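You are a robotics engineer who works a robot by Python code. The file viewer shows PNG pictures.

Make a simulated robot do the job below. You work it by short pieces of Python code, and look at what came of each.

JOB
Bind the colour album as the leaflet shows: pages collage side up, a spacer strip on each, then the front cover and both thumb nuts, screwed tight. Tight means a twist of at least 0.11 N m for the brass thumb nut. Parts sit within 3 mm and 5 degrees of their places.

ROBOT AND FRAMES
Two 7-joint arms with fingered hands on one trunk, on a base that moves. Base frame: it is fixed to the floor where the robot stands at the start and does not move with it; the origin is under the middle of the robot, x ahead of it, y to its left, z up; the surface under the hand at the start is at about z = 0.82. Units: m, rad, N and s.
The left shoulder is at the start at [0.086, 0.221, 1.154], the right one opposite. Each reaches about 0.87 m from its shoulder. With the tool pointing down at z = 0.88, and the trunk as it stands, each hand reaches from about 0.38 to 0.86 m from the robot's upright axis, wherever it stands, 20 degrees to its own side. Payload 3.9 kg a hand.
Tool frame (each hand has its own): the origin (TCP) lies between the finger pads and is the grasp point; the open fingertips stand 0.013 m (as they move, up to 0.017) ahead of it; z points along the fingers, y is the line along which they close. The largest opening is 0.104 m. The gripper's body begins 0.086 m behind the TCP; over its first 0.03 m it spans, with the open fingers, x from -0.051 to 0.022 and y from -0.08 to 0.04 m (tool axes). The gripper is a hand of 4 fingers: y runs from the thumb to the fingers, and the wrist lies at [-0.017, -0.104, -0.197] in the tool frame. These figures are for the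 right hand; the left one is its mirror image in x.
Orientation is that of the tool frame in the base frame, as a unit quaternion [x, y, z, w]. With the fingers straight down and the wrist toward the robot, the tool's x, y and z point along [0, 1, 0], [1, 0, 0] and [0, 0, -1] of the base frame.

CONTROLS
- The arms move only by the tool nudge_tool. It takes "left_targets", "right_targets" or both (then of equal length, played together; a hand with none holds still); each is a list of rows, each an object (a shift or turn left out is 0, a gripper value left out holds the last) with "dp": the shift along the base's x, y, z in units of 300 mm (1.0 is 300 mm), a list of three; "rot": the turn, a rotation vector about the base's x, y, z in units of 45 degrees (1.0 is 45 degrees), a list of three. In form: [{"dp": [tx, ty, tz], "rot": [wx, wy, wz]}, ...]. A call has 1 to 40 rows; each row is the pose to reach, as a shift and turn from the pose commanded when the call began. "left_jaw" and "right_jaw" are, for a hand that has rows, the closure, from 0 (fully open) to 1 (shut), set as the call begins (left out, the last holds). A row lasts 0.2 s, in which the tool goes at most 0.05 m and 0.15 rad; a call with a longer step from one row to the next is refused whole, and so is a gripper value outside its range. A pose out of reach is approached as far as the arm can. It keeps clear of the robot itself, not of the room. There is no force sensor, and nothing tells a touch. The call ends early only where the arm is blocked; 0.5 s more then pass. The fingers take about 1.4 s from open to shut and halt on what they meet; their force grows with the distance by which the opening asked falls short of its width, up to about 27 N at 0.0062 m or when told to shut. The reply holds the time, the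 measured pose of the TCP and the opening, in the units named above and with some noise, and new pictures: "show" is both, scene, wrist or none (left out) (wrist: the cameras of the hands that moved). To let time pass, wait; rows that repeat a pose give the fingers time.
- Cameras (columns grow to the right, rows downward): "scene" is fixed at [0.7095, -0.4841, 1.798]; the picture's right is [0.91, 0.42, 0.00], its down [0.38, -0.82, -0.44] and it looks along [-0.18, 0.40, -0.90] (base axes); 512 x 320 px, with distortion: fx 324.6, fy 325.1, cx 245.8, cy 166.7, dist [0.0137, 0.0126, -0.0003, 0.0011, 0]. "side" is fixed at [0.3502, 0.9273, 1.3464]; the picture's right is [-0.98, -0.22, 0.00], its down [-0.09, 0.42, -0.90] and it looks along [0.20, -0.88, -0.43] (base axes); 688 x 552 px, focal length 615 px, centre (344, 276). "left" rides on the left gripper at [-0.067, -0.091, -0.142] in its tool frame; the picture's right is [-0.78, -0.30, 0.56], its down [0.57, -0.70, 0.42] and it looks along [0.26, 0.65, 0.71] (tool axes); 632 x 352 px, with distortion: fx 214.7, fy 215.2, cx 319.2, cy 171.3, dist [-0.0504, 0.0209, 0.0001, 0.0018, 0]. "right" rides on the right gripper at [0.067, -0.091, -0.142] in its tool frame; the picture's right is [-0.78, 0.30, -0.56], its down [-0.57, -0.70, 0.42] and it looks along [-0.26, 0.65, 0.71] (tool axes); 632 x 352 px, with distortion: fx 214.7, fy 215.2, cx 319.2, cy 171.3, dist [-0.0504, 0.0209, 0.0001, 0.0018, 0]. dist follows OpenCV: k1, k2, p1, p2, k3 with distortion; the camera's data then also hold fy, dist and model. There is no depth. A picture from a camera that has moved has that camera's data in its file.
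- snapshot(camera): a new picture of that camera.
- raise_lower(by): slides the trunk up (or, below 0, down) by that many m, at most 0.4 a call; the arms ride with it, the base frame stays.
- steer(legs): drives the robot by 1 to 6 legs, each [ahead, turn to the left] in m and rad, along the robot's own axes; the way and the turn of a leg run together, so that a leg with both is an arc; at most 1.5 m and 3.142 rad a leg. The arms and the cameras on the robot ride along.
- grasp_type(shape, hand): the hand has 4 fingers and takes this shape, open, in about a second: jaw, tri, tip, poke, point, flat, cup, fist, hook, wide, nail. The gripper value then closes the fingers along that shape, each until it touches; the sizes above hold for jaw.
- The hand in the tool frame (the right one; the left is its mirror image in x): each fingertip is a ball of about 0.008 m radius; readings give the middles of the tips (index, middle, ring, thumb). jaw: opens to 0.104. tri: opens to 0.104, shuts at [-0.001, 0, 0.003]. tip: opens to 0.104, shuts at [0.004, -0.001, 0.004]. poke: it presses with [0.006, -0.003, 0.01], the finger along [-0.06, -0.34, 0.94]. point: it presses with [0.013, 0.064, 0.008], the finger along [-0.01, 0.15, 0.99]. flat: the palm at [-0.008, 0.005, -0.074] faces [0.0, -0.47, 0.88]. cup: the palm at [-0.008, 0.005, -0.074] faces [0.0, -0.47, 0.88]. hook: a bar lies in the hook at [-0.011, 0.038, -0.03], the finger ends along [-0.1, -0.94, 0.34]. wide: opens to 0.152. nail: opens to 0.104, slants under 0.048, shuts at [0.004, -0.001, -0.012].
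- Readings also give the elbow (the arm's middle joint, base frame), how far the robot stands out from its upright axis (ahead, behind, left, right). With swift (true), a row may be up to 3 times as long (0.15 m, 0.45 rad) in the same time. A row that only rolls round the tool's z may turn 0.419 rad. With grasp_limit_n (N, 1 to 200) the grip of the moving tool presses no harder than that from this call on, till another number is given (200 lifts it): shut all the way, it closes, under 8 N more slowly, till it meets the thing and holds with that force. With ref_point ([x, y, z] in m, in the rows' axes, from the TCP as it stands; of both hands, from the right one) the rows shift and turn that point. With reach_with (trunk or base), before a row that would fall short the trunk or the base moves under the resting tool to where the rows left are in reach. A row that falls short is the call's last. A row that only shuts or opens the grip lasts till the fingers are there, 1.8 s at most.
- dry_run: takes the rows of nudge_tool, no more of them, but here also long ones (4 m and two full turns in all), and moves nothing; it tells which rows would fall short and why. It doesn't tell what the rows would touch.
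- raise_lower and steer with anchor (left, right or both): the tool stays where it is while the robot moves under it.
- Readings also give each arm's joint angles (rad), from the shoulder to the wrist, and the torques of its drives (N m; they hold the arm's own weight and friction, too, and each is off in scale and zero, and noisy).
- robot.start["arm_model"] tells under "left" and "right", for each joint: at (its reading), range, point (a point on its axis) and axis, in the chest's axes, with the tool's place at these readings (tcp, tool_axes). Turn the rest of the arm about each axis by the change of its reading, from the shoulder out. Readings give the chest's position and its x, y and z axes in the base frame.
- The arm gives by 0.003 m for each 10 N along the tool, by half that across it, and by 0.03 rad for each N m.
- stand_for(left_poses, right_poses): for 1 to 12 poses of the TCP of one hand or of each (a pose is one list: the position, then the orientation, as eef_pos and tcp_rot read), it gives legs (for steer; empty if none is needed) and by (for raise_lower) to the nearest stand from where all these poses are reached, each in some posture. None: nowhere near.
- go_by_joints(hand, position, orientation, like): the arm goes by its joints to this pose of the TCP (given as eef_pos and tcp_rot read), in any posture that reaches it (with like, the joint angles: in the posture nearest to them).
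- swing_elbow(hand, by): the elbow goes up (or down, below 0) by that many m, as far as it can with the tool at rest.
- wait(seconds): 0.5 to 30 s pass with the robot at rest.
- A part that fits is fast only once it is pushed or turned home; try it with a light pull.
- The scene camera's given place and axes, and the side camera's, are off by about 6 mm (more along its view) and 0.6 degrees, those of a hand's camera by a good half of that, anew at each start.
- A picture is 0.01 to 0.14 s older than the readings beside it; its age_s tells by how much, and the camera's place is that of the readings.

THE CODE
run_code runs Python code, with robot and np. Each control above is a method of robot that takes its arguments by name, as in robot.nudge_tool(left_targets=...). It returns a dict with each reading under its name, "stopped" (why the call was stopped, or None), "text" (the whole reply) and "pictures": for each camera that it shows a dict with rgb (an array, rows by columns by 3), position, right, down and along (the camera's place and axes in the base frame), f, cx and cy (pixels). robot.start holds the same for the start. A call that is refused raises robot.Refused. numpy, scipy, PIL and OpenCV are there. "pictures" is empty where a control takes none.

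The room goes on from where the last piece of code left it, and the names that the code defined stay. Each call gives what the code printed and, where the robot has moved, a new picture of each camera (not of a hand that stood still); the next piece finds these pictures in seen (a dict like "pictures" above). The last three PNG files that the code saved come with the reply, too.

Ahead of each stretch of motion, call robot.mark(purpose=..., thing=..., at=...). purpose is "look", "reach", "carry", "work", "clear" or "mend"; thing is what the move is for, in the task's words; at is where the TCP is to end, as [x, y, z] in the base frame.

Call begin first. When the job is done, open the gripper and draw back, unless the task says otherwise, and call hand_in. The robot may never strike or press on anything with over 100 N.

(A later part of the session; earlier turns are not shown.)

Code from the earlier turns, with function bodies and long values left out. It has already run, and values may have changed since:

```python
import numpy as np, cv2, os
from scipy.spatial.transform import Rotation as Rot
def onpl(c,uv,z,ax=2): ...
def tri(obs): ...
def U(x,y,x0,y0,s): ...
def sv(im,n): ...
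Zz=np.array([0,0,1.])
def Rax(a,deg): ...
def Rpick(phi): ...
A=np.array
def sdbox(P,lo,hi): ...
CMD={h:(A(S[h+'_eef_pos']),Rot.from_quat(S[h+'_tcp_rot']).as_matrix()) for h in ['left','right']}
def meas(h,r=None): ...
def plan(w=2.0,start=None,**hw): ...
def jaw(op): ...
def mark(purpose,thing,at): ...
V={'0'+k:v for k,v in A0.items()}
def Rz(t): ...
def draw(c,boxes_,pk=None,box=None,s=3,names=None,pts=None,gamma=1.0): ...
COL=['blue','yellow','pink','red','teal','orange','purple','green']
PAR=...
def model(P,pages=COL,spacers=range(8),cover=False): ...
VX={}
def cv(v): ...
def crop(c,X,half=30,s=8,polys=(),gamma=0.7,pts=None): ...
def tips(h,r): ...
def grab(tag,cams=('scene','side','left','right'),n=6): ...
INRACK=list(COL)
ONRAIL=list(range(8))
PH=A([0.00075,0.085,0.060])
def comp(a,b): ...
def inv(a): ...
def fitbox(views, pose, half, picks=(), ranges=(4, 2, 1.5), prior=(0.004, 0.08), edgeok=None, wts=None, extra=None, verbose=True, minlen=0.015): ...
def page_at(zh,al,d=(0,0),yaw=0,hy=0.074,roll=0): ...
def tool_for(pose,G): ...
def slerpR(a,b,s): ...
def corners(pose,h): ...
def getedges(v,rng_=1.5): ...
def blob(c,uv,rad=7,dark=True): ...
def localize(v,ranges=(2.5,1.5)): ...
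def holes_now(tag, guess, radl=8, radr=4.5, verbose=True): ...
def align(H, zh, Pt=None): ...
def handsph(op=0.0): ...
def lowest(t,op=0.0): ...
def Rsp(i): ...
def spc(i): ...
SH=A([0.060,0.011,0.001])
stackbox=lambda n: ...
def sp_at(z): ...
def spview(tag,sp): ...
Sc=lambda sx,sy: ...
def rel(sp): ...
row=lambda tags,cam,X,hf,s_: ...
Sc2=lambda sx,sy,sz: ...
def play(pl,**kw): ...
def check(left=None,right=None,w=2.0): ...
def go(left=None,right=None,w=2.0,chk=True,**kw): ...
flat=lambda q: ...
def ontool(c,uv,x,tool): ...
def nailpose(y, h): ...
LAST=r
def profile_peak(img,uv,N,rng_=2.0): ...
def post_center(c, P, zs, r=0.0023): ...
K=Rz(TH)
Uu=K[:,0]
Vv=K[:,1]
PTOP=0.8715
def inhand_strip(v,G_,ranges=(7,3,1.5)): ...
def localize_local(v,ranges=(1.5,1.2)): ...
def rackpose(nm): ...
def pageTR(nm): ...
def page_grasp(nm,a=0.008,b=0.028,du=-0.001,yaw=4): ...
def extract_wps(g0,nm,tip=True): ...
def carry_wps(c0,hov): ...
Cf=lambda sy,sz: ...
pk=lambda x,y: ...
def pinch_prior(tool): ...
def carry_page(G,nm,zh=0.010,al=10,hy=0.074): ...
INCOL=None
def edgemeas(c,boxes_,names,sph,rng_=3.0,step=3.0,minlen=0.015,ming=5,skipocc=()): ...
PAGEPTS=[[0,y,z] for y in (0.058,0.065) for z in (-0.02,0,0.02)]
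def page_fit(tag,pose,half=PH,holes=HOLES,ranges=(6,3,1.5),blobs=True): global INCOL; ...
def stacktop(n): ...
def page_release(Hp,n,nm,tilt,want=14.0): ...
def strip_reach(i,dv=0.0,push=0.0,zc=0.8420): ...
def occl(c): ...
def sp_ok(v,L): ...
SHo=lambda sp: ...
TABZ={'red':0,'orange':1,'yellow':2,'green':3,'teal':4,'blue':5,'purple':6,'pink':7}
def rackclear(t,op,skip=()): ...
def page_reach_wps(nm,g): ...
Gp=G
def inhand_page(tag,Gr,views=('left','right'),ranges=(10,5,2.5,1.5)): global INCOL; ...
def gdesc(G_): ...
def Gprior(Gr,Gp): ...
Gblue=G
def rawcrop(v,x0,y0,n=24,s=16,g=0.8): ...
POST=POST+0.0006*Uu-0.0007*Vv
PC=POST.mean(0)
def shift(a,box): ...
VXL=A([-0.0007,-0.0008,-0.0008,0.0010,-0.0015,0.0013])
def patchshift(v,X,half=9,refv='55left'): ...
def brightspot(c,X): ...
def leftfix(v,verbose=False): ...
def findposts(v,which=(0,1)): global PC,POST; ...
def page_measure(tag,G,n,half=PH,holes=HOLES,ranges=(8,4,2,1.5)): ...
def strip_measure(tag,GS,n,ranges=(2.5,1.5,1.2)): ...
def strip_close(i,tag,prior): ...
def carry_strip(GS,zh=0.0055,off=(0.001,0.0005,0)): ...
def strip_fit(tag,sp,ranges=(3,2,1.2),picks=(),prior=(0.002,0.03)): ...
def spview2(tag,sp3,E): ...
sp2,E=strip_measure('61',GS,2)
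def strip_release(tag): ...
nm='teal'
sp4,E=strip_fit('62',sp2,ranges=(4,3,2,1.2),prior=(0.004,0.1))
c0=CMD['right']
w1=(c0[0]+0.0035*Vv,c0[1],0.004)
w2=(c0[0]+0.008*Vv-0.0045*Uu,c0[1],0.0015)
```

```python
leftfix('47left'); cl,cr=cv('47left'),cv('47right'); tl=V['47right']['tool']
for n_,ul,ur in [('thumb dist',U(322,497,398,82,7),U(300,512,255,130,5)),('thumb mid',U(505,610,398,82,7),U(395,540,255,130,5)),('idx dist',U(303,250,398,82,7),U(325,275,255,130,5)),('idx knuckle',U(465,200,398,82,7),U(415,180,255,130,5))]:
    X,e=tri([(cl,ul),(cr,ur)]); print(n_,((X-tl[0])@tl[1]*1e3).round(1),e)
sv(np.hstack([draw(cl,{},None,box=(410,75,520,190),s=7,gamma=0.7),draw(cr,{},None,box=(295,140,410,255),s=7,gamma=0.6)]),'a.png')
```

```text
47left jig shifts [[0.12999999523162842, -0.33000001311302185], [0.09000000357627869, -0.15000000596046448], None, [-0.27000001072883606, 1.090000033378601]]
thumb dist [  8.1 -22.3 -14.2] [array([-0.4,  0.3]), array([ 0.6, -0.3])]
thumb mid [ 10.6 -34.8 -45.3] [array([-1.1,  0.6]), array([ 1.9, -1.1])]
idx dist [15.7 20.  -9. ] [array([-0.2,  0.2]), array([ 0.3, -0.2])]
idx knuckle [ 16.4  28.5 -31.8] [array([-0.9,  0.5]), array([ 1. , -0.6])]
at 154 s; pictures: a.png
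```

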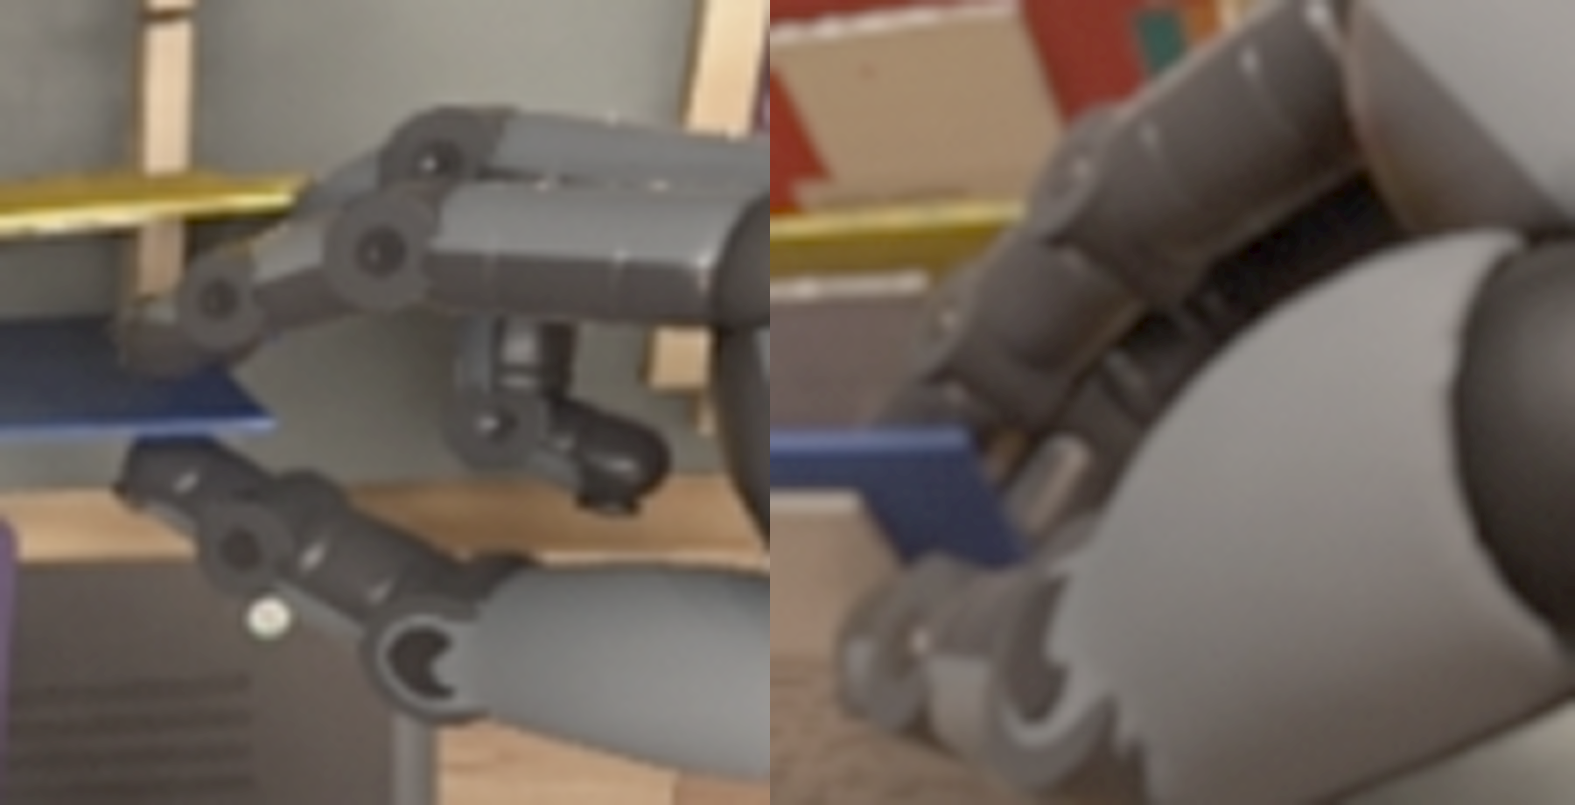

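```python
def handcaps(op):
    d=op/2; out=[]
    def seg(a,b,ra,rb,n=6):
        for s in np.linspace(0,1,n): out.append((*(A(a)*(1-s)+A(b)*s),ra*(1-s)+rb*s))
    seg((.008,.008+d,.004),(.009,.0165+d,-.008),.008,.008,3); seg((.009,.0165+d,-.008),(.010,.026+.7*d,-.0315),.008,.0095); seg((.010,.026+.7*d,-.0315),(.012,.029,-.082),.0095,.011)
    seg((-.011,.008+d,.004),(-.011,.021+d,-.004),.008,.008,3); seg((-.011,.021+d,-.004),(-.011,.038+.7*d,-.027),.008,.0095); seg((-.011,.038+.7*d,-.027),(-.011,.031,-.082),.0095,.011)
    seg((-.03,-.005,-.058),(-.032,.005,-.04),.008,.009,3); seg((-.032,.005,-.04),(-.034,.03,-.04),.009,.0095,3); seg((-.034,.03,-.04),(-.037,.03,-.08),.0095,.012,3)
    seg((0,-.009-d,.003),(.002,-.015-d,-.014),.008,.009,4); seg((.002,-.015-d,-.014),(.004,-.027-.7*d,-.045),.009,.011); seg((.004,-.027-.7*d,-.045),(.006,-.035,-.1),.013,.02,5)
    return A(out)
LEAN={k:-0.0015 for k in COL}
def rackclear2(t,op,skip=()):
    s=handcaps(op); P=t[0]+s[:,:3]@t[1].T; out={}
    for nm in INRACK:
        if nm in skip: continue
        c,R=rackpose(nm); L=(P-c-LEAN[nm]*Uu*0.7)@R; k=TABZ[nm]
        out[nm]=round(float((np.minimum(sdbox(L,-PH,PH),sdbox(L,[-0.0008,-0.099,0.06-0.015*(k+1)],[0.0008,-0.085,0.06-0.015*k]))-s[:,3]).min()*1e3),1)
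    out['zmin']=round(float((P[:,2]-s[:,3]).min()),3)
    return out
def pgrasp(nm,a,b,du,yaw,phi): return (pageTR(nm)+du*Uu+a*Vv-b*Zz,Rax(Zz,-yaw)@Rpick(phi))
res=[]
for phi in (20,25,30,35,42,50):
  for b in np.arange(0.008,0.072,0.004):
    for yaw in (0,3,6,9,12):
      for a in (0.006,0.008,0.010):
        g=pgrasp('teal',a,b,-0.0012,yaw,phi)
        T=(g[0]+A([[.008,.008,.004],[-.011,.008,.004]])@g[1].T-pageTR('teal'))@K
        if T[:,1].min()<0.0045 or T[:,2].max()>-0.005: continue
        o=rackclear2(g,0.007,('teal',)); res.append((min(o['red'],o['orange']),phi,round(b,3),yaw,a,o['red'],o['orange'],o['zmin']))
res.sort(reverse=True)
for phi in (20,25,30,35,42,50):
    for r in [r for r in res if r[1]==phi][:3]: print(r)
```

```text
(1.8, 20, np.float64(0.068), 9, 0.006, 2.2, 1.8, 0.85)
(1.8, 20, np.float64(0.064), 9, 0.006, 2.2, 1.8, 0.854)
(1.8, 20, np.float64(0.06), 9, 0.006, 2.2, 1.8, 0.858)
(0.4, 25, np.float64(0.068), 9, 0.008, 0.4, 1.3, 0.854)
(0.4, 25, np.float64(0.064), 9, 0.008, 0.4, 1.3, 0.858)
(0.4, 25, np.float64(0.06), 9, 0.008, 0.4, 1.3, 0.862)
(0.6, 30, np.float64(0.068), 6, 0.008, 1.2, 0.6, 0.858)
(0.6, 30, np.float64(0.064), 6, 0.008, 1.2, 0.6, 0.862)
(-0.0, 30, np.float64(0.068), 9, 0.008, -0.0, 1.7, 0.858)
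(-0.3, 35, np.float64(0.068), 6, 0.01, -0.2, -0.3, 0.858)
(-0.3, 35, np.float64(0.068), 3, 0.008, 1.9, -0.3, 0.858)
(-0.7, 35, np.float64(0.064), 6, 0.01, -0.2, -0.7, 0.862)
(-3.3, 42, np.float64(0.068), 6, 0.01, -1.6, -3.3, 0.859)
(-3.7, 42, np.float64(0.064), 6, 0.01, -1.6, -3.7, 0.863)
(-4.2, 42, np.float64(0.012), 6, 0.01, 0.3, -4.2, 0.915)
at 154 s; pictures: none, as the robot has not moved
```

```python
nm='teal'; g=pgrasp(nm,0.008,0.063,-0.0012,6,30)
def extract2(g0,sl=0.018):
    return [(g0[0]+K@A([0,-sl,0.005]),g0[1],0.009),(g0[0]+K@A([0.001,-sl-0.006,0.036]),Rax(Uu,1)@g0[1],0.014),(g0[0]+K@A([0.001,-sl-0.03,0.062]),Rax(Uu,2)@g0[1],0.022)]
c0=CMD['right']
Rw=[(c0[0]+0.03*Zz,c0[1],0.025),(g[0]-0.085*Vv+0.035*Zz-0.015*Uu,g[1]),(g[0]-0.04*Vv+0.002*Zz,g[1],0.03),(*g,0.012)]
pl=plan(right=Rw); print([ (rackclear(t,0.02 if i<5 else 0.008,skip=COL)[1]) for i,t in enumerate(pl['right'])]); 
for t in pl['right'][-9:]: print(rackclear2(t,0.007,('teal',)))
for sl in (0.012,0.018,0.024):
    ex=plan(right=extract2(g,sl),start={'right':g,'left':CMD['left']}); print(sl,[min(rackclear2(t,0,('teal',))[k] for k in ('red','orange')) for t in ex['right']])
Grr=comp(inv(g),rackpose(nm))
def Gprior2(Gr,yaw):
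    # sag as measured on the earlier pages (their grasp yaw was 4)
    R=Gr[1]@Rot.from_rotvec(np.radians([-0.9,4.6,-5.5-(yaw-4)])).as_matrix(); t=inv(Gr)[0].copy(); t[0]=0.001; t[2]-=0.002
    return (-R@t,R)
Gt=Gprior2(Grr,6); hov=tool_for(page_at(PTOP+0.012,10),Gt); print(hov[0])
ex=extract2(g); cw=carry_wps(ex[-1],hov)
check(right=Rw+ex+cw+[(hov[0]-0.025*Zz,hov[1])]); print('ok')
```

```text
[np.float64(22.5), np.float64(27.6), np.float64(33.1), np.float64(31.4), np.float64(29.4), np.float64(27.9), np.float64(27.0), np.float64(26.7), np.float64(27.1), np.float64(28.1), np.float64(29.9), np.float64(32.3), np.float64(35.1), np.float64(36.5), np.float64(38.0), np.float64(39.6), np.float64(42.1), np.float64(47.6), np.float64(41.3), np.float64(38.0), np.float64(42.5), np.float64(49.2), np.float64(54.7), np.float64(57.0)]
{'yellow': 80.2, 'red': 53.4, 'orange': 63.5, 'green': 110.4, 'zmin': 0.898}
{'yellow': 80.3, 'red': 53.4, 'orange': 58.2, 'green': 106.4, 'zmin': 0.897}
{'yellow': 77.4, 'red': 44.7, 'orange': 45.1, 'green': 95.0, 'zmin': 0.889}
{'yellow': 72.0, 'red': 34.8, 'orange': 29.4, 'green': 78.3, 'zmin': 0.875}
{'yellow': 64.1, 'red': 21.6, 'orange': 20.2, 'green': 65.2, 'zmin': 0.866}
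{'yellow': 57.9, 'red': 13.8, 'orange': 12.8, 'green': 57.7, 'zmin': 0.864}
{'yellow': 53.1, 'red': 7.5, 'orange': 6.1, 'green': 52.8, 'zmin': 0.864}
{'yellow': 50.1, 'red': 3.2, 'orange': 2.2, 'green': 50.3, 'zmin': 0.863}
{'yellow': 48.9, 'red': 1.2, 'orange': 0.6, 'green': 49.7, 'zmin': 0.863}
0.012 [2.5, 4.0, 4.0, 4.4, 5.9, 12.5, 18.5, 20.5]
0.018 [2.7, 5.4, 7.1, 6.6, 7.9, 13.9, 21.6, 24.3]
0.024 [2.8, 5.6, 9.4, 10.7, 9.3, 11.5, 16.9, 25.7, 28.7]
[ 0.4252 -0.2772  0.9087]
ok
at 154 s; pictures: scene, side
```

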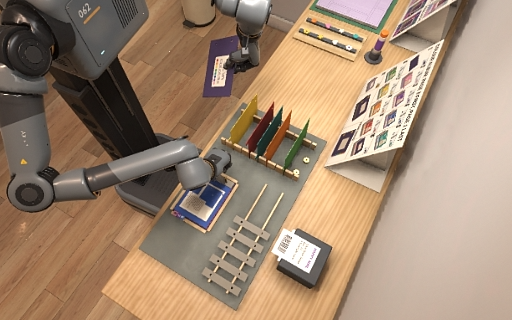

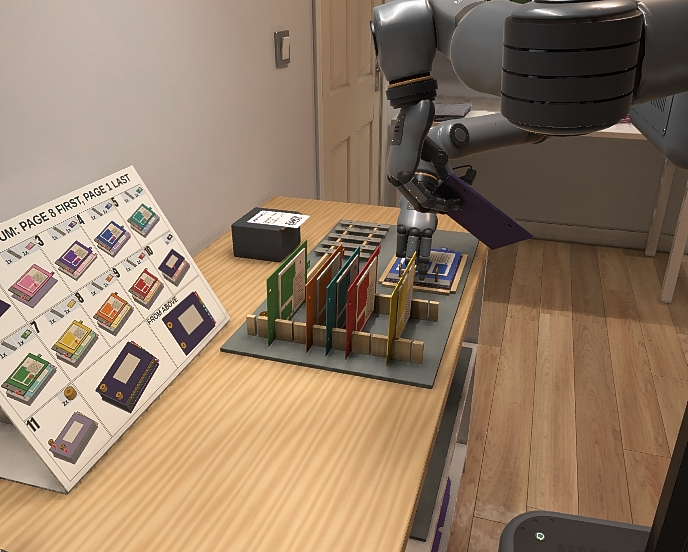

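```python
mark('reach','teal page',g[0])
go(right=Rw,rjaw=jaw(0.008))
print((meas('right')[0]-pageTR(nm))@K*1e3,(tips('right',LAST)-pageTR(nm))@K*1e3)
grab('64',('left','right'),3); leftfix('64left')
sv(np.hstack([draw(cv('64left'),{},None,box=(400,0,520,100),s=7,gamma=0.7),crop(cv('64right'),g[0],70,5)]),'a.png')
```

```text
right t=158.9 p [ 0.5352 -0.0127  0.8823] err mm [-1.5 -0.5 -0.5] mrad [-2.  1. -0.] open 0.0082 q [-0.09  0.21 -0.48  1.75  0.53 -0.45  0.81] chz 1.3079 
[ -2.6765   7.3621 -63.5   ] [[ 10.1064  14.168  -58.4913]
 [  7.4585   3.3594 -74.5232]
 [-16.413  -53.4576 -62.051 ]
 [-13.5371  11.1784 -64.6927]]
64left jig shifts [[-0.11999999731779099, 0.009999999776482582], None, [-0.2199999988079071, -0.09000000357627869], None]
at 159 s; pictures: scene, right, side, a.png
```

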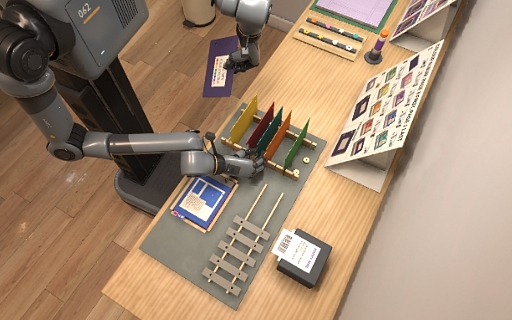

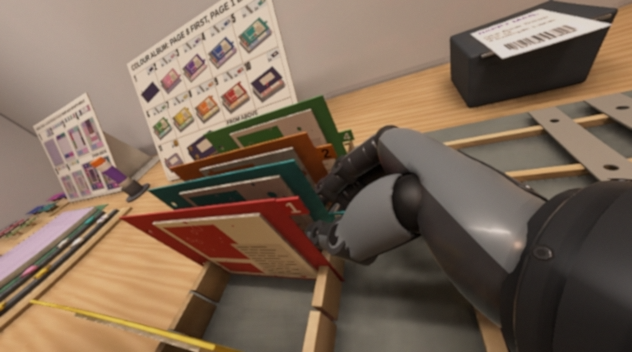

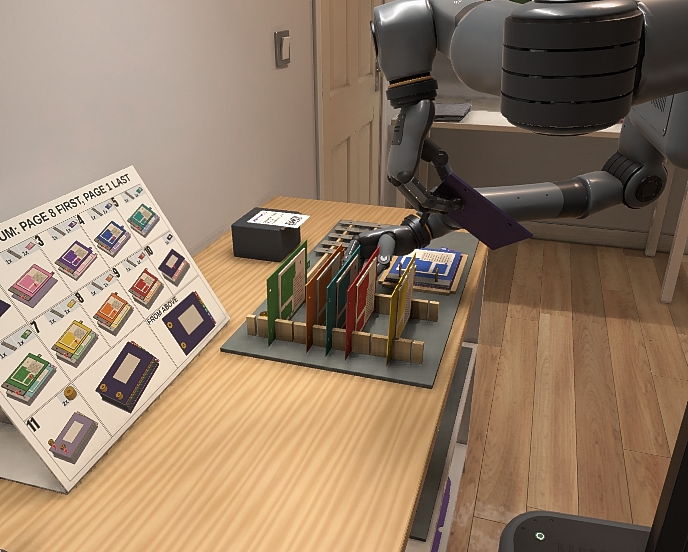

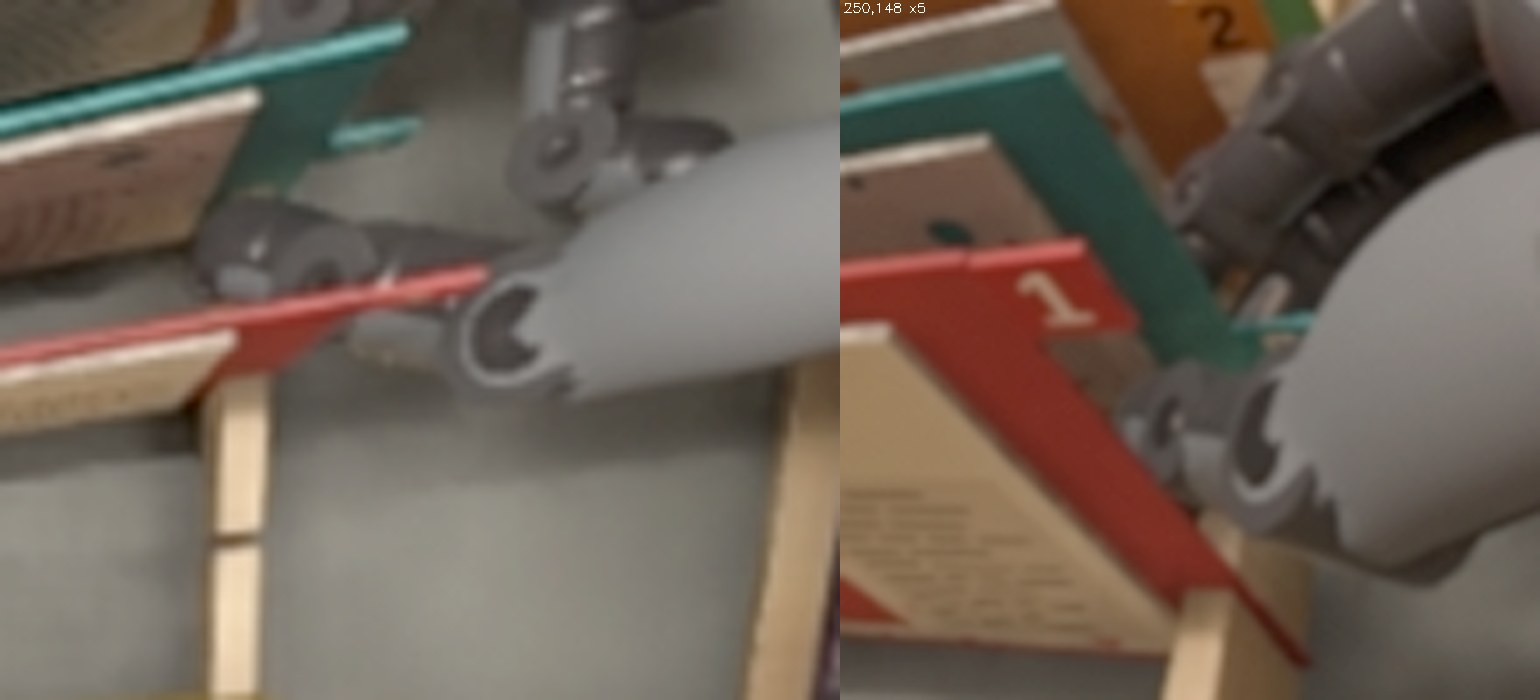

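```python
c0=CMD['right']; t=(c0[0]+0.0008*Vv,c0[1])
mark('carry','teal page',extract2(t)[-1][0])
play({'right':[t]*2},rjaw=1.0,grasp_limit_n=22)
rp=rackpose(nm); rp=(rp[0]-0.001*Uu,rp[1])
Gr=comp(inv(meas('right')),rp)
go(right=extract2(CMD['right'],0.016)); INRACK.remove(nm)
grab('65',('left','right'),3); leftfix('65left')
def inhand_page(tag,Gr,views=('left','right'),ranges=(8,4,2.5,1.5)):
    global INCOL
    pose=comp(meas('right'),Gr); INCOL=PAGEPTS
    try: p2,E=fitbox([tag+c for c in views],pose,PH,(),ranges=ranges,prior=(0.005,0.1))
    finally: INCOL=None
    return comp(inv(meas('right')),p2),p2,E
R0=Gr[1]@Rot.from_rotvec(np.radians([-0.7,3.0,-3.5])).as_matrix(); G0=(-R0@inv(Gr)[0],R0)
Gm,p2,E=inhand_page('65',G0)
print(gdesc(Gr),gdesc(Gm))
sv(np.vstack([draw(cv('65right'),{'obj':(*p2,PH)},E['65right'],box=(150,130,390,290),s=4,gamma=0.7),draw(cv('65left'),{'obj':(*p2,PH)},E['65left'],box=(300,0,540,100),s=4,gamma=0.7)]),'a.png')
```

```text
right t=160.0 p [ 0.5363 -0.011   0.8811] err mm [-0.5  0.4 -1.7] mrad [-2.  1. -0.] open 0.002 q [-0.09  0.2  -0.48  1.74  0.53 -0.44  0.81] chz 1.3079 
right t=162.1 p [ 0.5322 -0.058   0.9418] err mm [-1.4 -0.7 -3. ] mrad [-4.  5.  1.] open 0.0004 q [-0.13  0.35 -0.41  1.96  0.64 -0.56  0.87] chz 1.3079 
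65left jig shifts [[-0.20000000298023224, -0.05000000074505806], [-1.0800000429153442, 0.27000001072883606], [-0.1599999964237213, -0.05999999865889549], [-0.8100000023841858, 0.9200000166893005]]
{'65left': (49, 1.21), '65right': (150, 0.19)} []
(array([ -0.7, -75.6,  -4.7]), array([0., 0., 0.])) (array([ -3.2, -78.3,  -2.6]), array([ 4.8,  3.8, -2.2]))
at 162 s; pictures: scene, right, side, a.png
```

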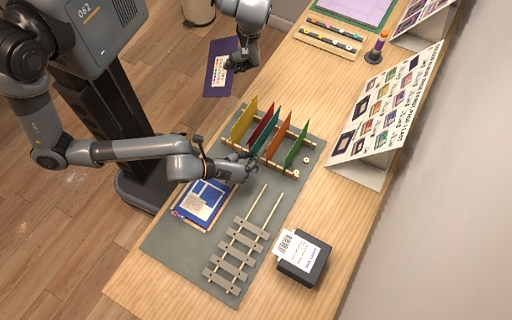

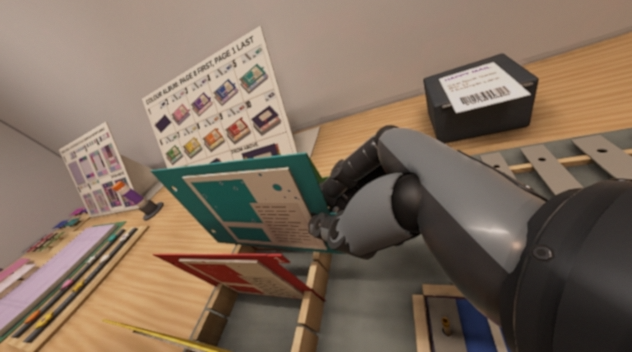

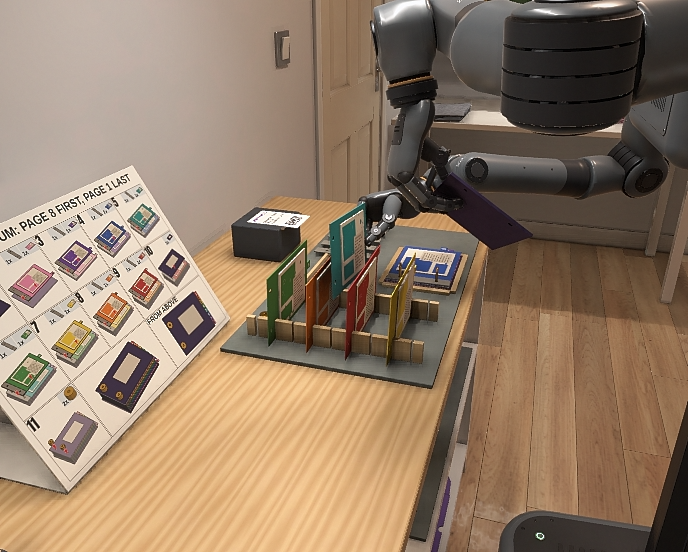

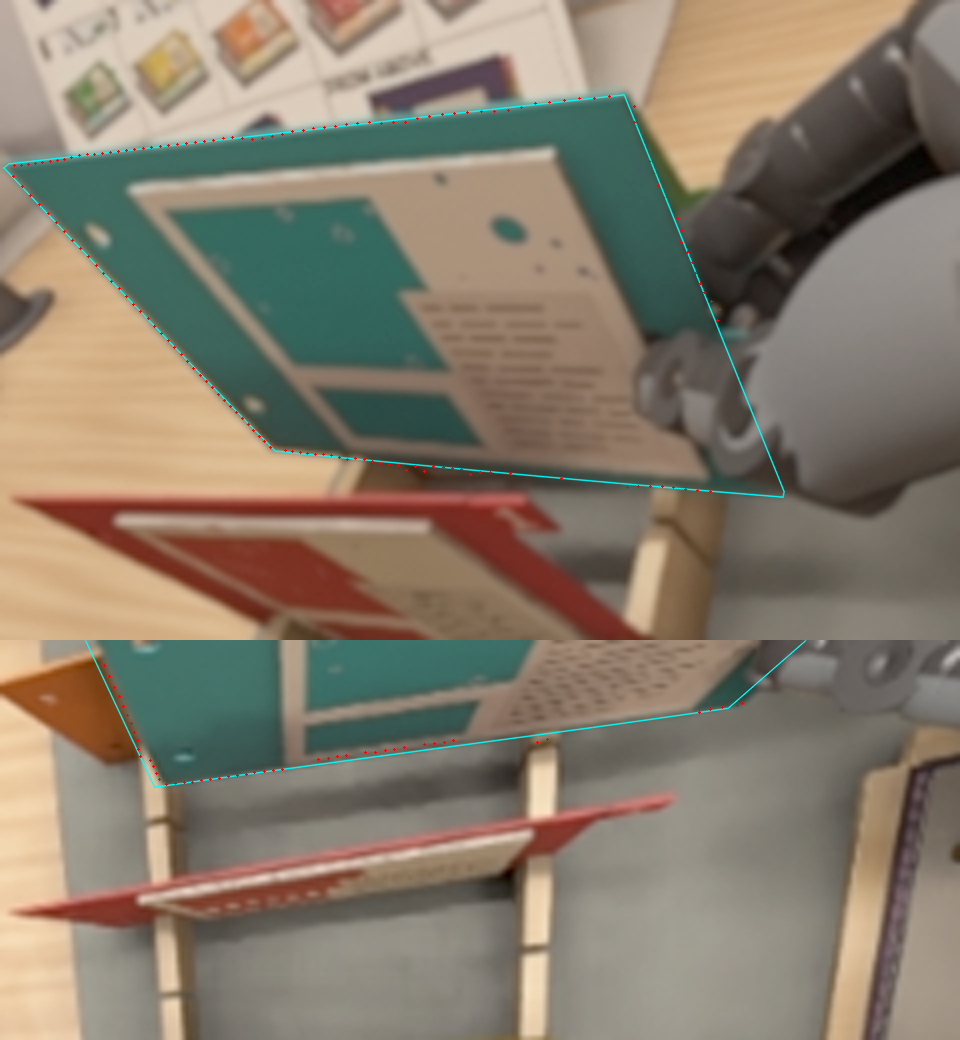

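```python
VX['65left']=VXL.copy()
Gm,p2,E=inhand_page('65',Gm); print(gdesc(Gm))
Gm1,p21,E1=inhand_page('65',Gm,views=('right',)); print(gdesc(Gm1))
T=A(LAST['right_fingertips'])
for Gq in (Gr,Gm,Gm1,Gblue,Gp): print((((T-Gq[0])@Gq[1]+[0,0.085,-0.06])*1e3).round(1)[[0,1,3]].tolist())
print(T)
sv(draw(cv('65right'),{'obj':(*p21,PH)},None,box=(290,170,380,270),s=10,gamma=0.6),'a.png')
```

```text
{'65left': (49, 1.24), '65right': (150, 0.18)} []
(array([ -3.2, -78.2,  -2.6]), array([ 4.8,  3.8, -2.2]))
{'65right': (144, 0.12)} []
(array([ -3.5, -78.7,  -2.3]), array([ 4.8,  4. , -2.1]))
[[6.9, 15.7, -60.8], [5.3, 6.2, -75.8], [-6.1, 12.5, -65.5]]
[[3.9, 13.8, -58.7], [3.6, 3.0, -72.9], [-8.6, 9.6, -64.0]]
[[3.5, 13.2, -58.4], [3.3, 2.5, -72.6], [-9.0, 9.1, -63.7]]
[[7.2, 16.7, -21.0], [8.1, 6.1, -35.4], [-4.8, 11.5, -26.6]]
[[7.5, 17.1, -27.8], [8.4, 6.6, -42.3], [-4.6, 12.0, -33.4]]
[[ 0.007   0.0069  0.0042]
 [-0.0108  0.0063  0.0034]
 [-0.0305 -0.0045 -0.0649]
 [ 0.0006 -0.0057  0.0026]]
at 162 s; pictures: a.png
```

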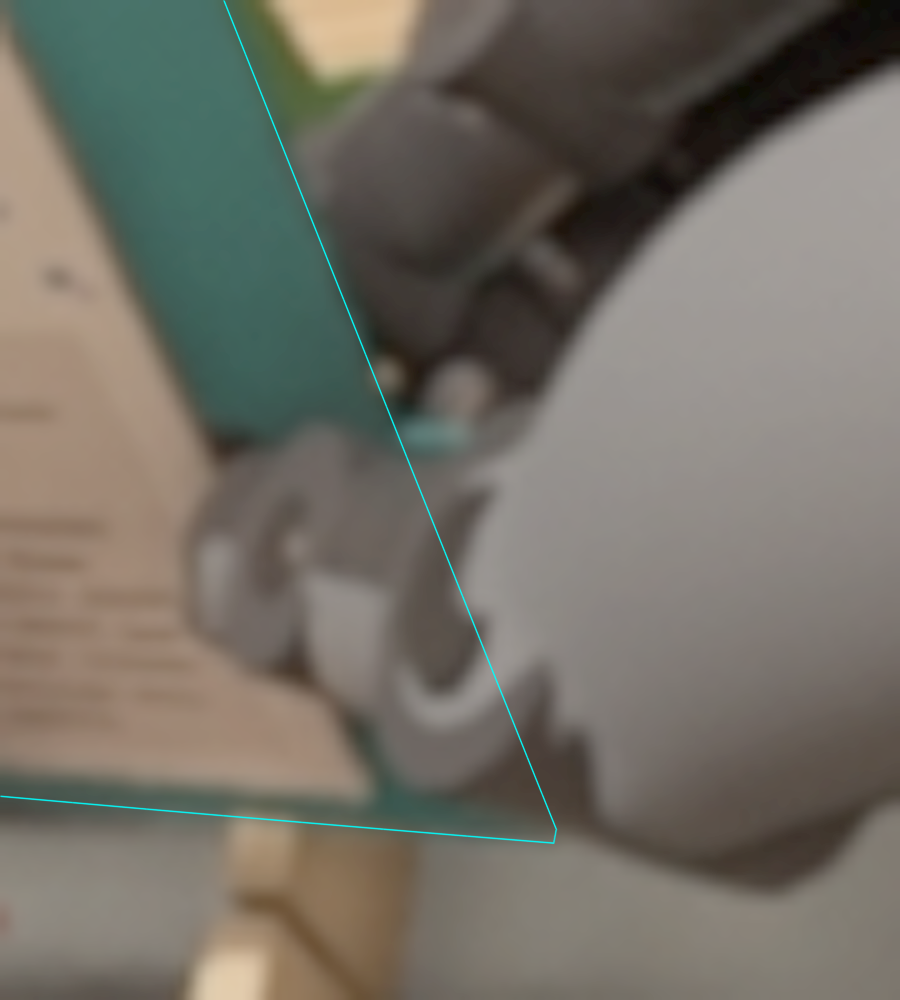

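```python
sv(np.hstack([crop(cv(v),PC,50,5,pts=POST) for v in ('64left','65left')]),'b.png')
for v in ('64left','65left'):
    c=cv(v); print([((onpl(c,brightspot(c,POST[i]),PTOP-0.0003)[0]-POST[i])@K*1e3).round(2)[:2] for i in (0,1)])
def Gflat(Gm,dz=-3.6,dy=0.8):
    R=Gm[1]@Rot.from_rotvec(np.radians([0,dy,dz])).as_matrix(); t=inv(Gm)[0].copy(); t[0]=0.0005; t[2]-=0.001
    return (-R@t,R)
G=Gflat(Gm)
carry_page(G,'teal page',0.014,10)
p2,Hp,im=page_measure('66',G,3,ranges=(10,6,3,1.5)); sv(im,'a.png'); print(gdesc(G),gdesc(comp(inv(meas('right')),p2)))
```

```text
code105:15: RuntimeWarning: invalid value encountered in scalar divide
  return A([x0+(m*xx).sum()/m.sum(),y0+(m*yy).sum()/m.sum()])
[array([nan, nan]), array([0.13, 4.46])]
[array([-0.22,  2.67]), array([1.97, 3.13])]
rack clearance after slide 0.013 page zmin 0.883
right t=166.2 p [ 0.4253 -0.2798  0.9099] err mm [-1.2 -1.2 -1.5] mrad [2. 6. 6.] open 0.0002 q [ 0.28  1.   -0.45  1.52  1.73 -1.65  1.31] chz 1.3079 
{'66right': (156, 0.16), '66left': (78, 0.12)} []
edges: holes rel posts [[-4.2, -1.25, 16.53], [-4.09, -4.46, 15.51]] tilt 9.2
(array([  0.5, -78.2,  -3.6]), array([ 4.7,  4.8, -5.7])) (array([  1.5, -75.9,  -6.8]), array([ 2.7,  3.3, -5. ]))
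at 166 s; pictures: scene, right, side, b.png, a.png
```

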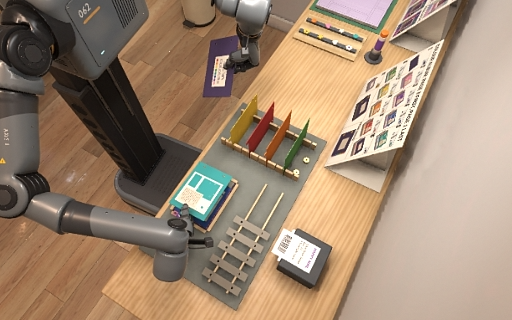

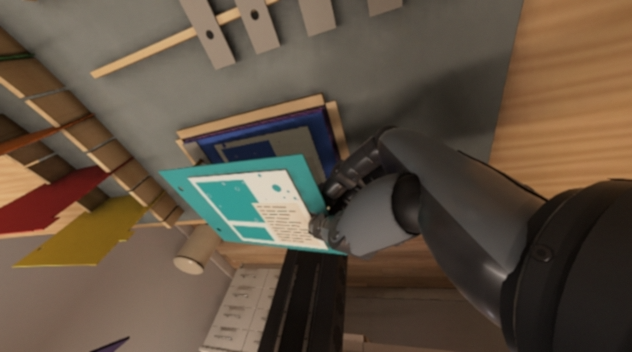

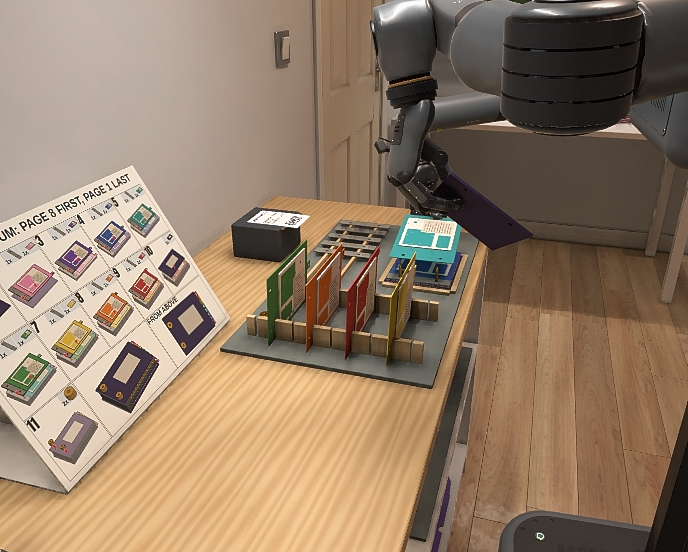

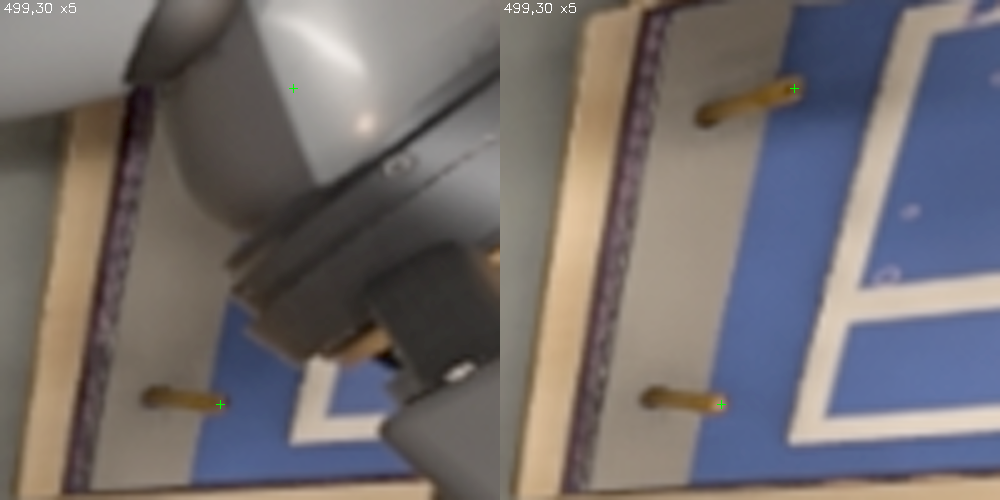

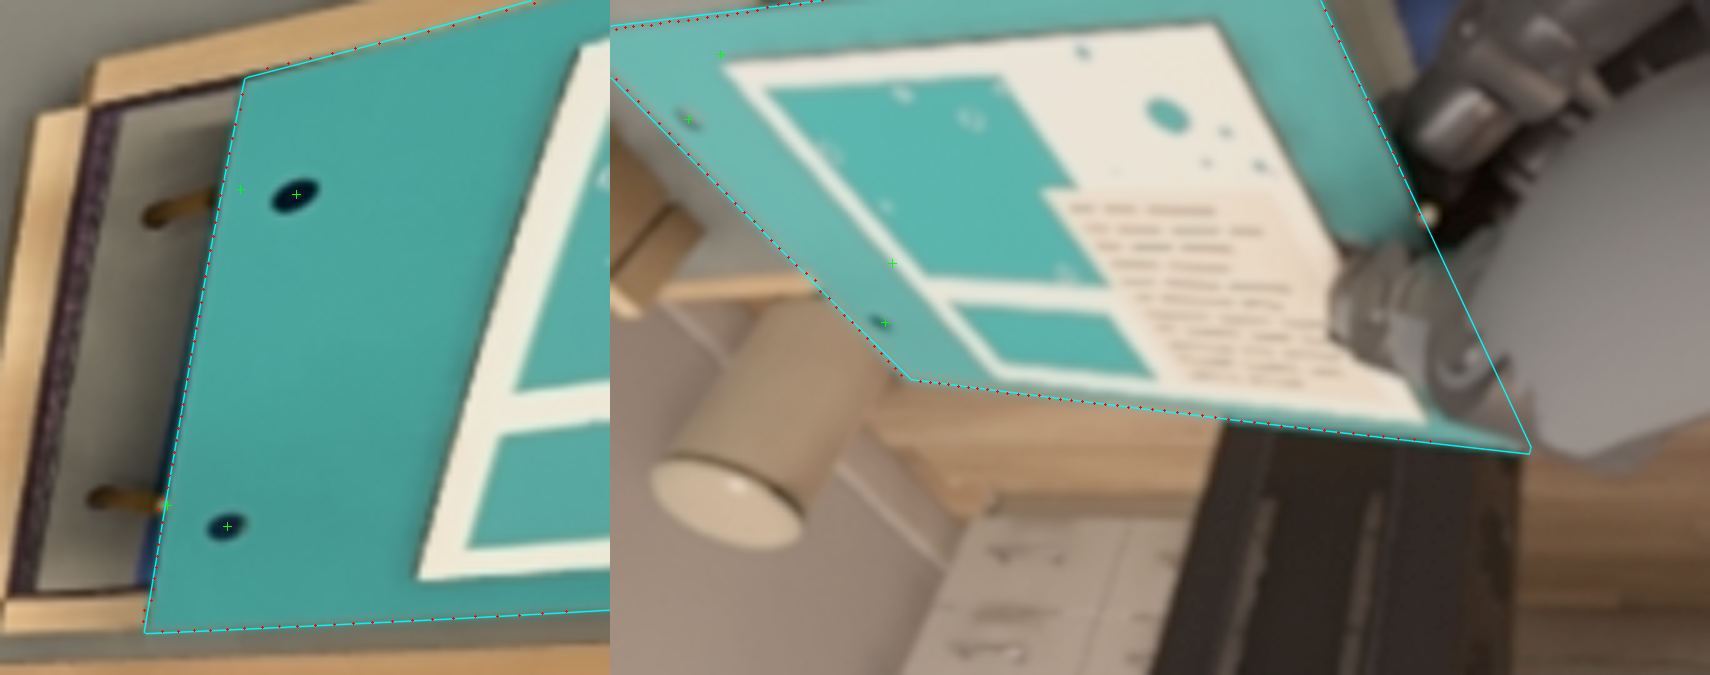

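```python
G=comp(inv(meas('right')),p2)
t1=align(Hp,PTOP+0.0035,POST-0.0004*Vv)
mark('carry','teal page',t1[0])
go(right=[(*t1,0.007)],w=1)
p2,Hp,im=page_measure('67',G,3,ranges=(5,3,1.5)); sv(im,'a.png')
```

```text
right t=167.2 p [ 0.4239 -0.2759  0.8989] err mm [-0.6 -0.  -0.1] mrad [-3.  3. -2.] open 0.0002 q [ 0.25  0.98 -0.44  1.51  1.73 -1.61  1.34] chz 1.3079 
{'67right': (153, 0.22), '67left': (84, 0.16)} []
edges: holes rel posts [[0.8, 0.04, 2.65], [0.84, 0.03, 2.41]] tilt 9.4
at 167 s; pictures: scene, right, side, a.png
```

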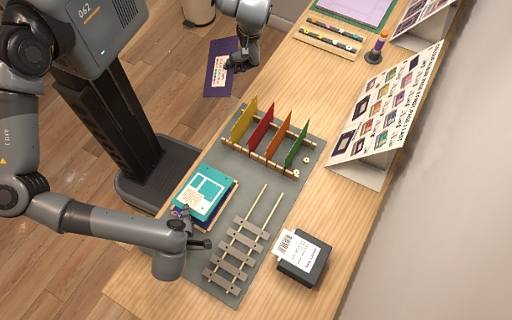

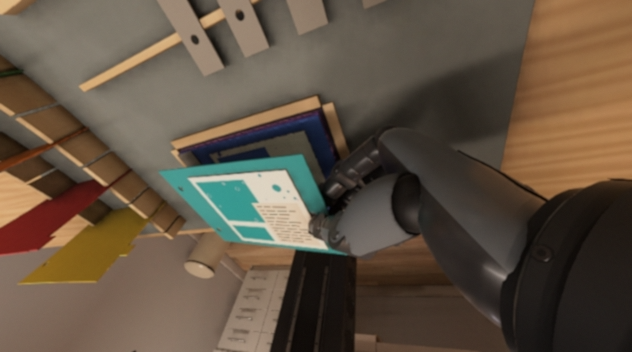

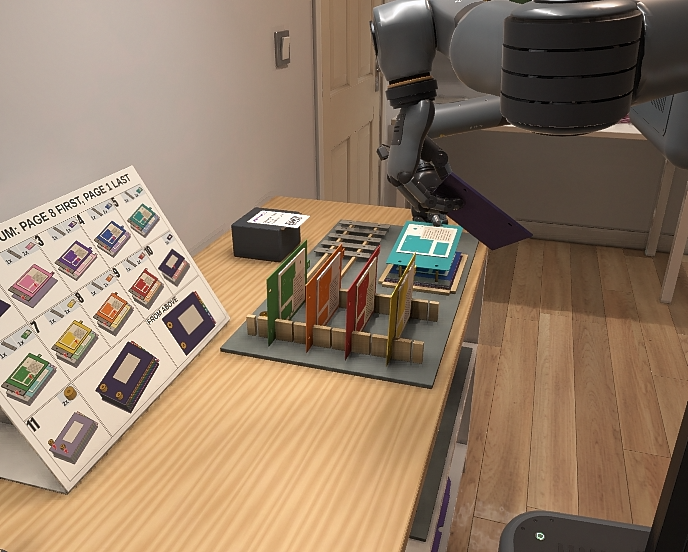

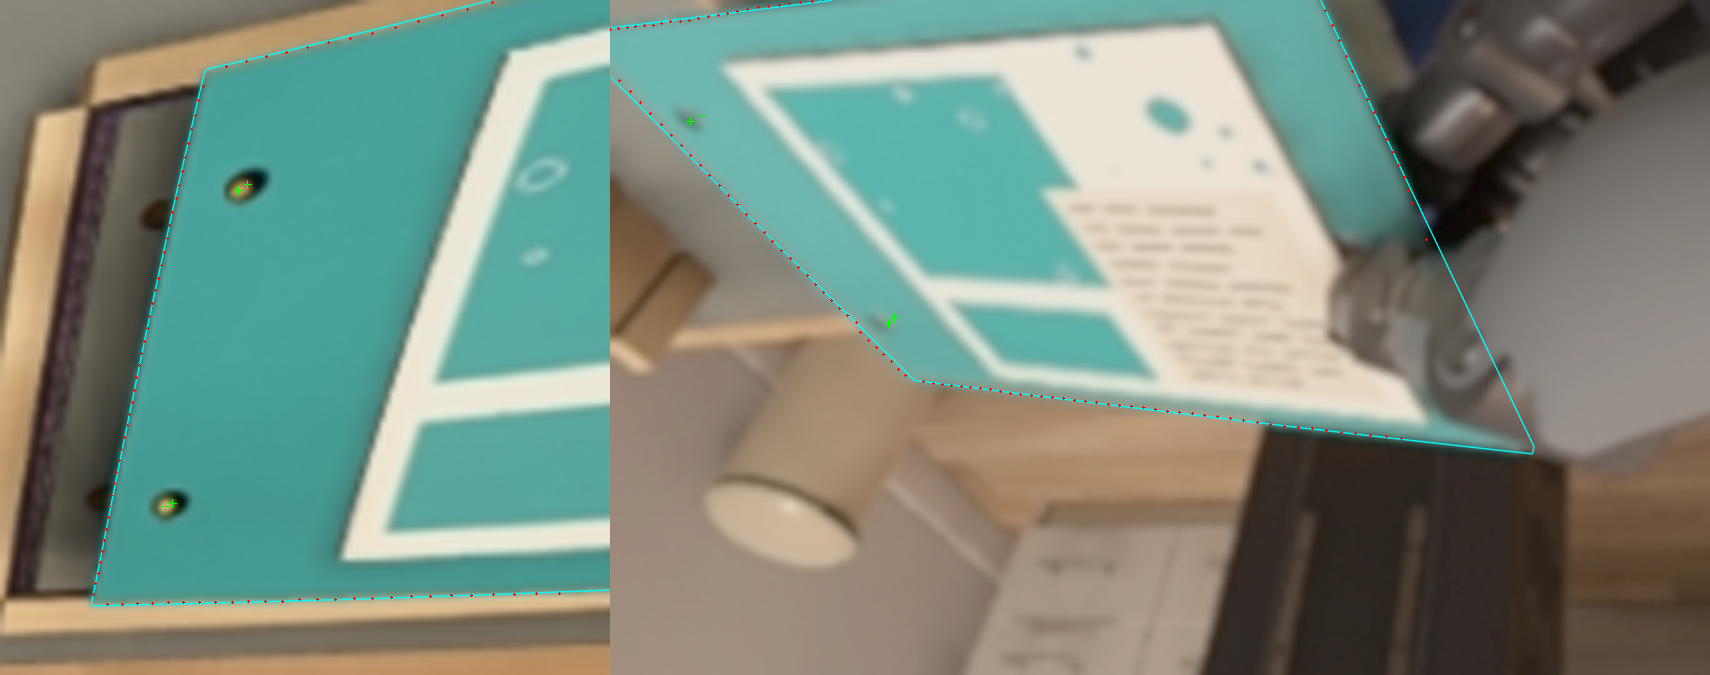

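```python
G=comp(inv(meas('right')),p2); Gteal=G; c0=CMD['right']
t1=(c0[0]-0.0005*Uu-0.0005*Vv-0.001*Zz,c0[1])
mark('carry','teal page',t1[0]-0.013*Zz)
go(right=[(*t1,0.002),(t1[0]-0.005*Zz,t1[1],0.003),(t1[0]-0.013*Zz,t1[1],0.004)],w=1)
p2,Hp,im=page_measure('68',G,3,ranges=(12,7,3,1.5)); sv(im,'a.png')
```

```text
right t=168.7 p [ 0.4225 -0.2757  0.8834] err mm [-1.5  0.6 -1.6] mrad [ 1.  4. -2.] open 0.0002 q [ 0.26  0.96 -0.46  1.47  1.7  -1.6   1.31] chz 1.3079 
{'68right': (153, 0.26), '68left': (89, 0.13)} []
edges: holes rel posts [[0.26, -0.06, -11.99], [0.3, 0.02, -12.45]] tilt 9.5
at 169 s; pictures: scene, right, side, a.png
```

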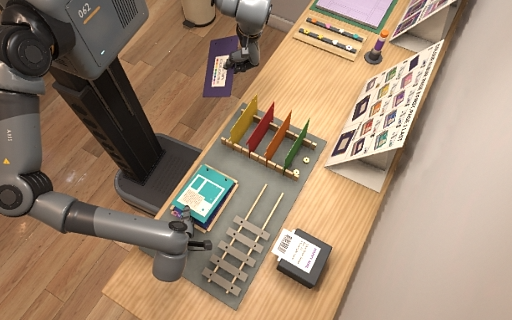

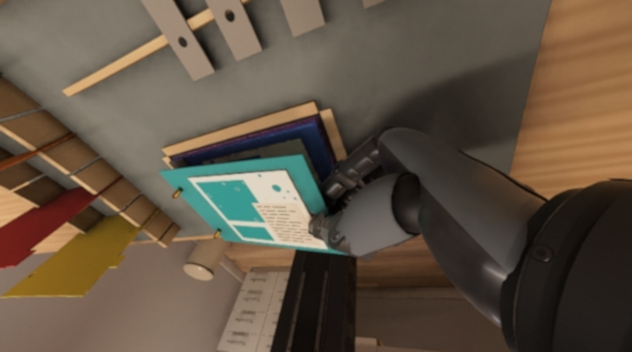

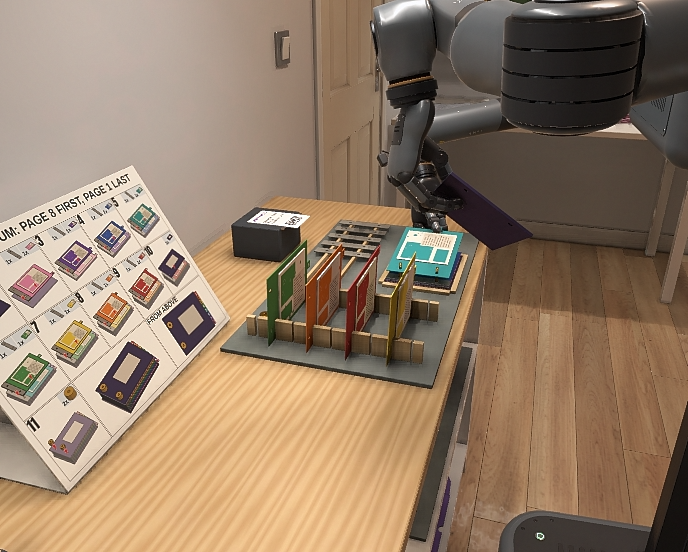

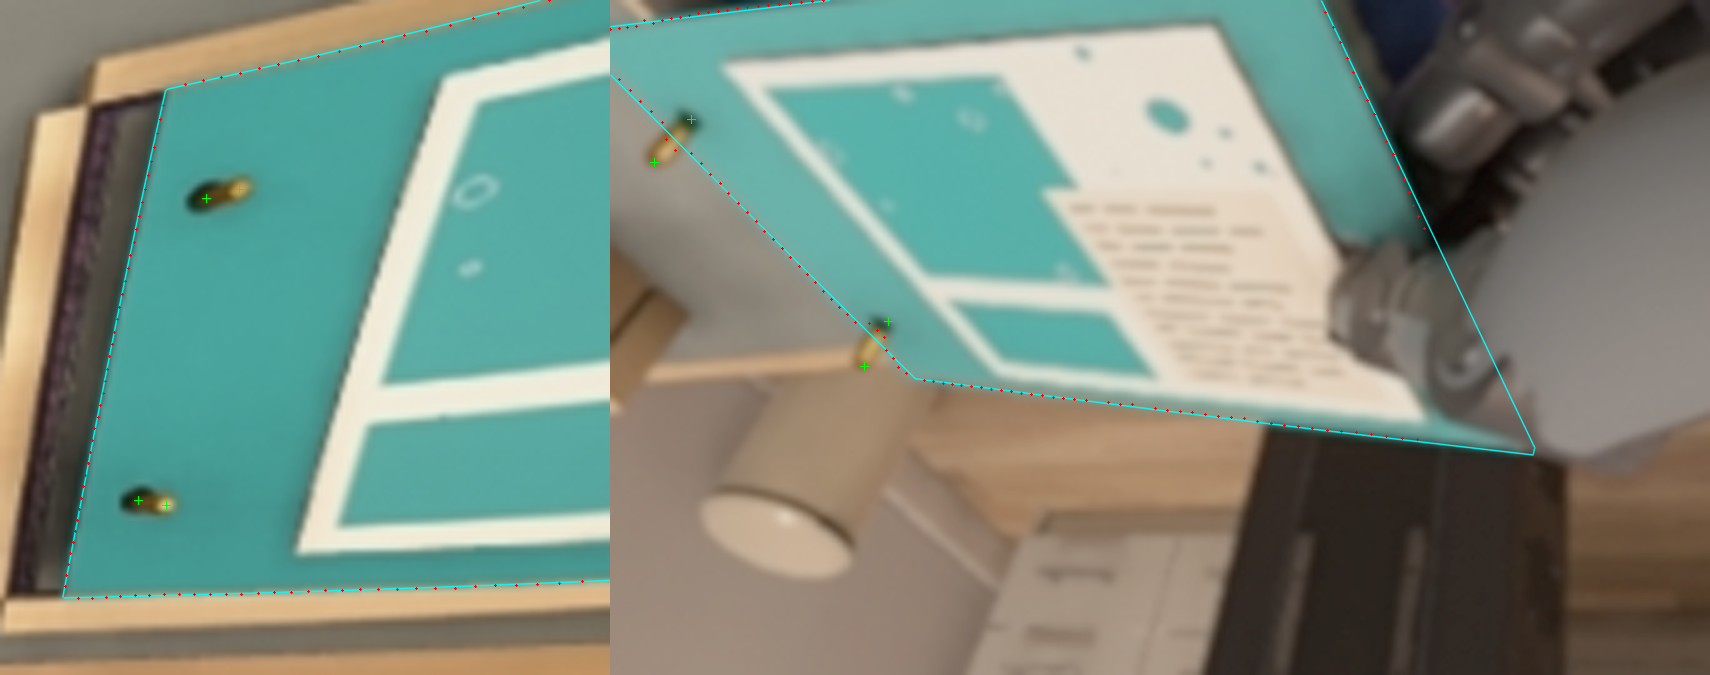

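```python
page_release(Hp,3,'teal page',9.5)
def after_page(tag,n):
    grab(tag,('left','right','side'),3); findposts(tag+'left'); V[tag+'right']['occ']={'stack':stackbox(n+1)}; localize(tag+'right')
    c=cv(tag+'right'); B=model(PAR,[],ONRAIL)
    sv(np.hstack([crop(cv(tag+'left'),PC,70,5,pts=POST),draw(c,{k:B[k] for k in B if k[0]=='s' and k[1].isdigit()},None,box=(60,0,460,350),s=2,pts=POST)]),'a.png')
after_page('69',3)
```

```text
holes to 0.8515 lowest [np.float64(0.8461), np.float64(0.8493), np.float64(0.8566)]
right t=169.8 p [ 0.423  -0.274   0.8876] err mm [-1.  -0.2 -1.1] mrad [ 1.  5. -4.] open 0.0002 q [ 0.26  0.99 -0.48  1.54  1.66 -1.6   1.4 ] chz 1.3079 
right t=172.7 p [ 0.4197 -0.3206  0.8885] err mm [-0.   0.  -1.2] mrad [2. 2. 2.] open 0.0124 q [ 0.27  1.08 -0.52  1.61  1.55 -1.62  1.49] chz 1.3079 
posts rel first [[0.63, -2.39], [0.58, -2.11]] span 70.0
at 173 s; pictures: scene, right, side, a.png
```

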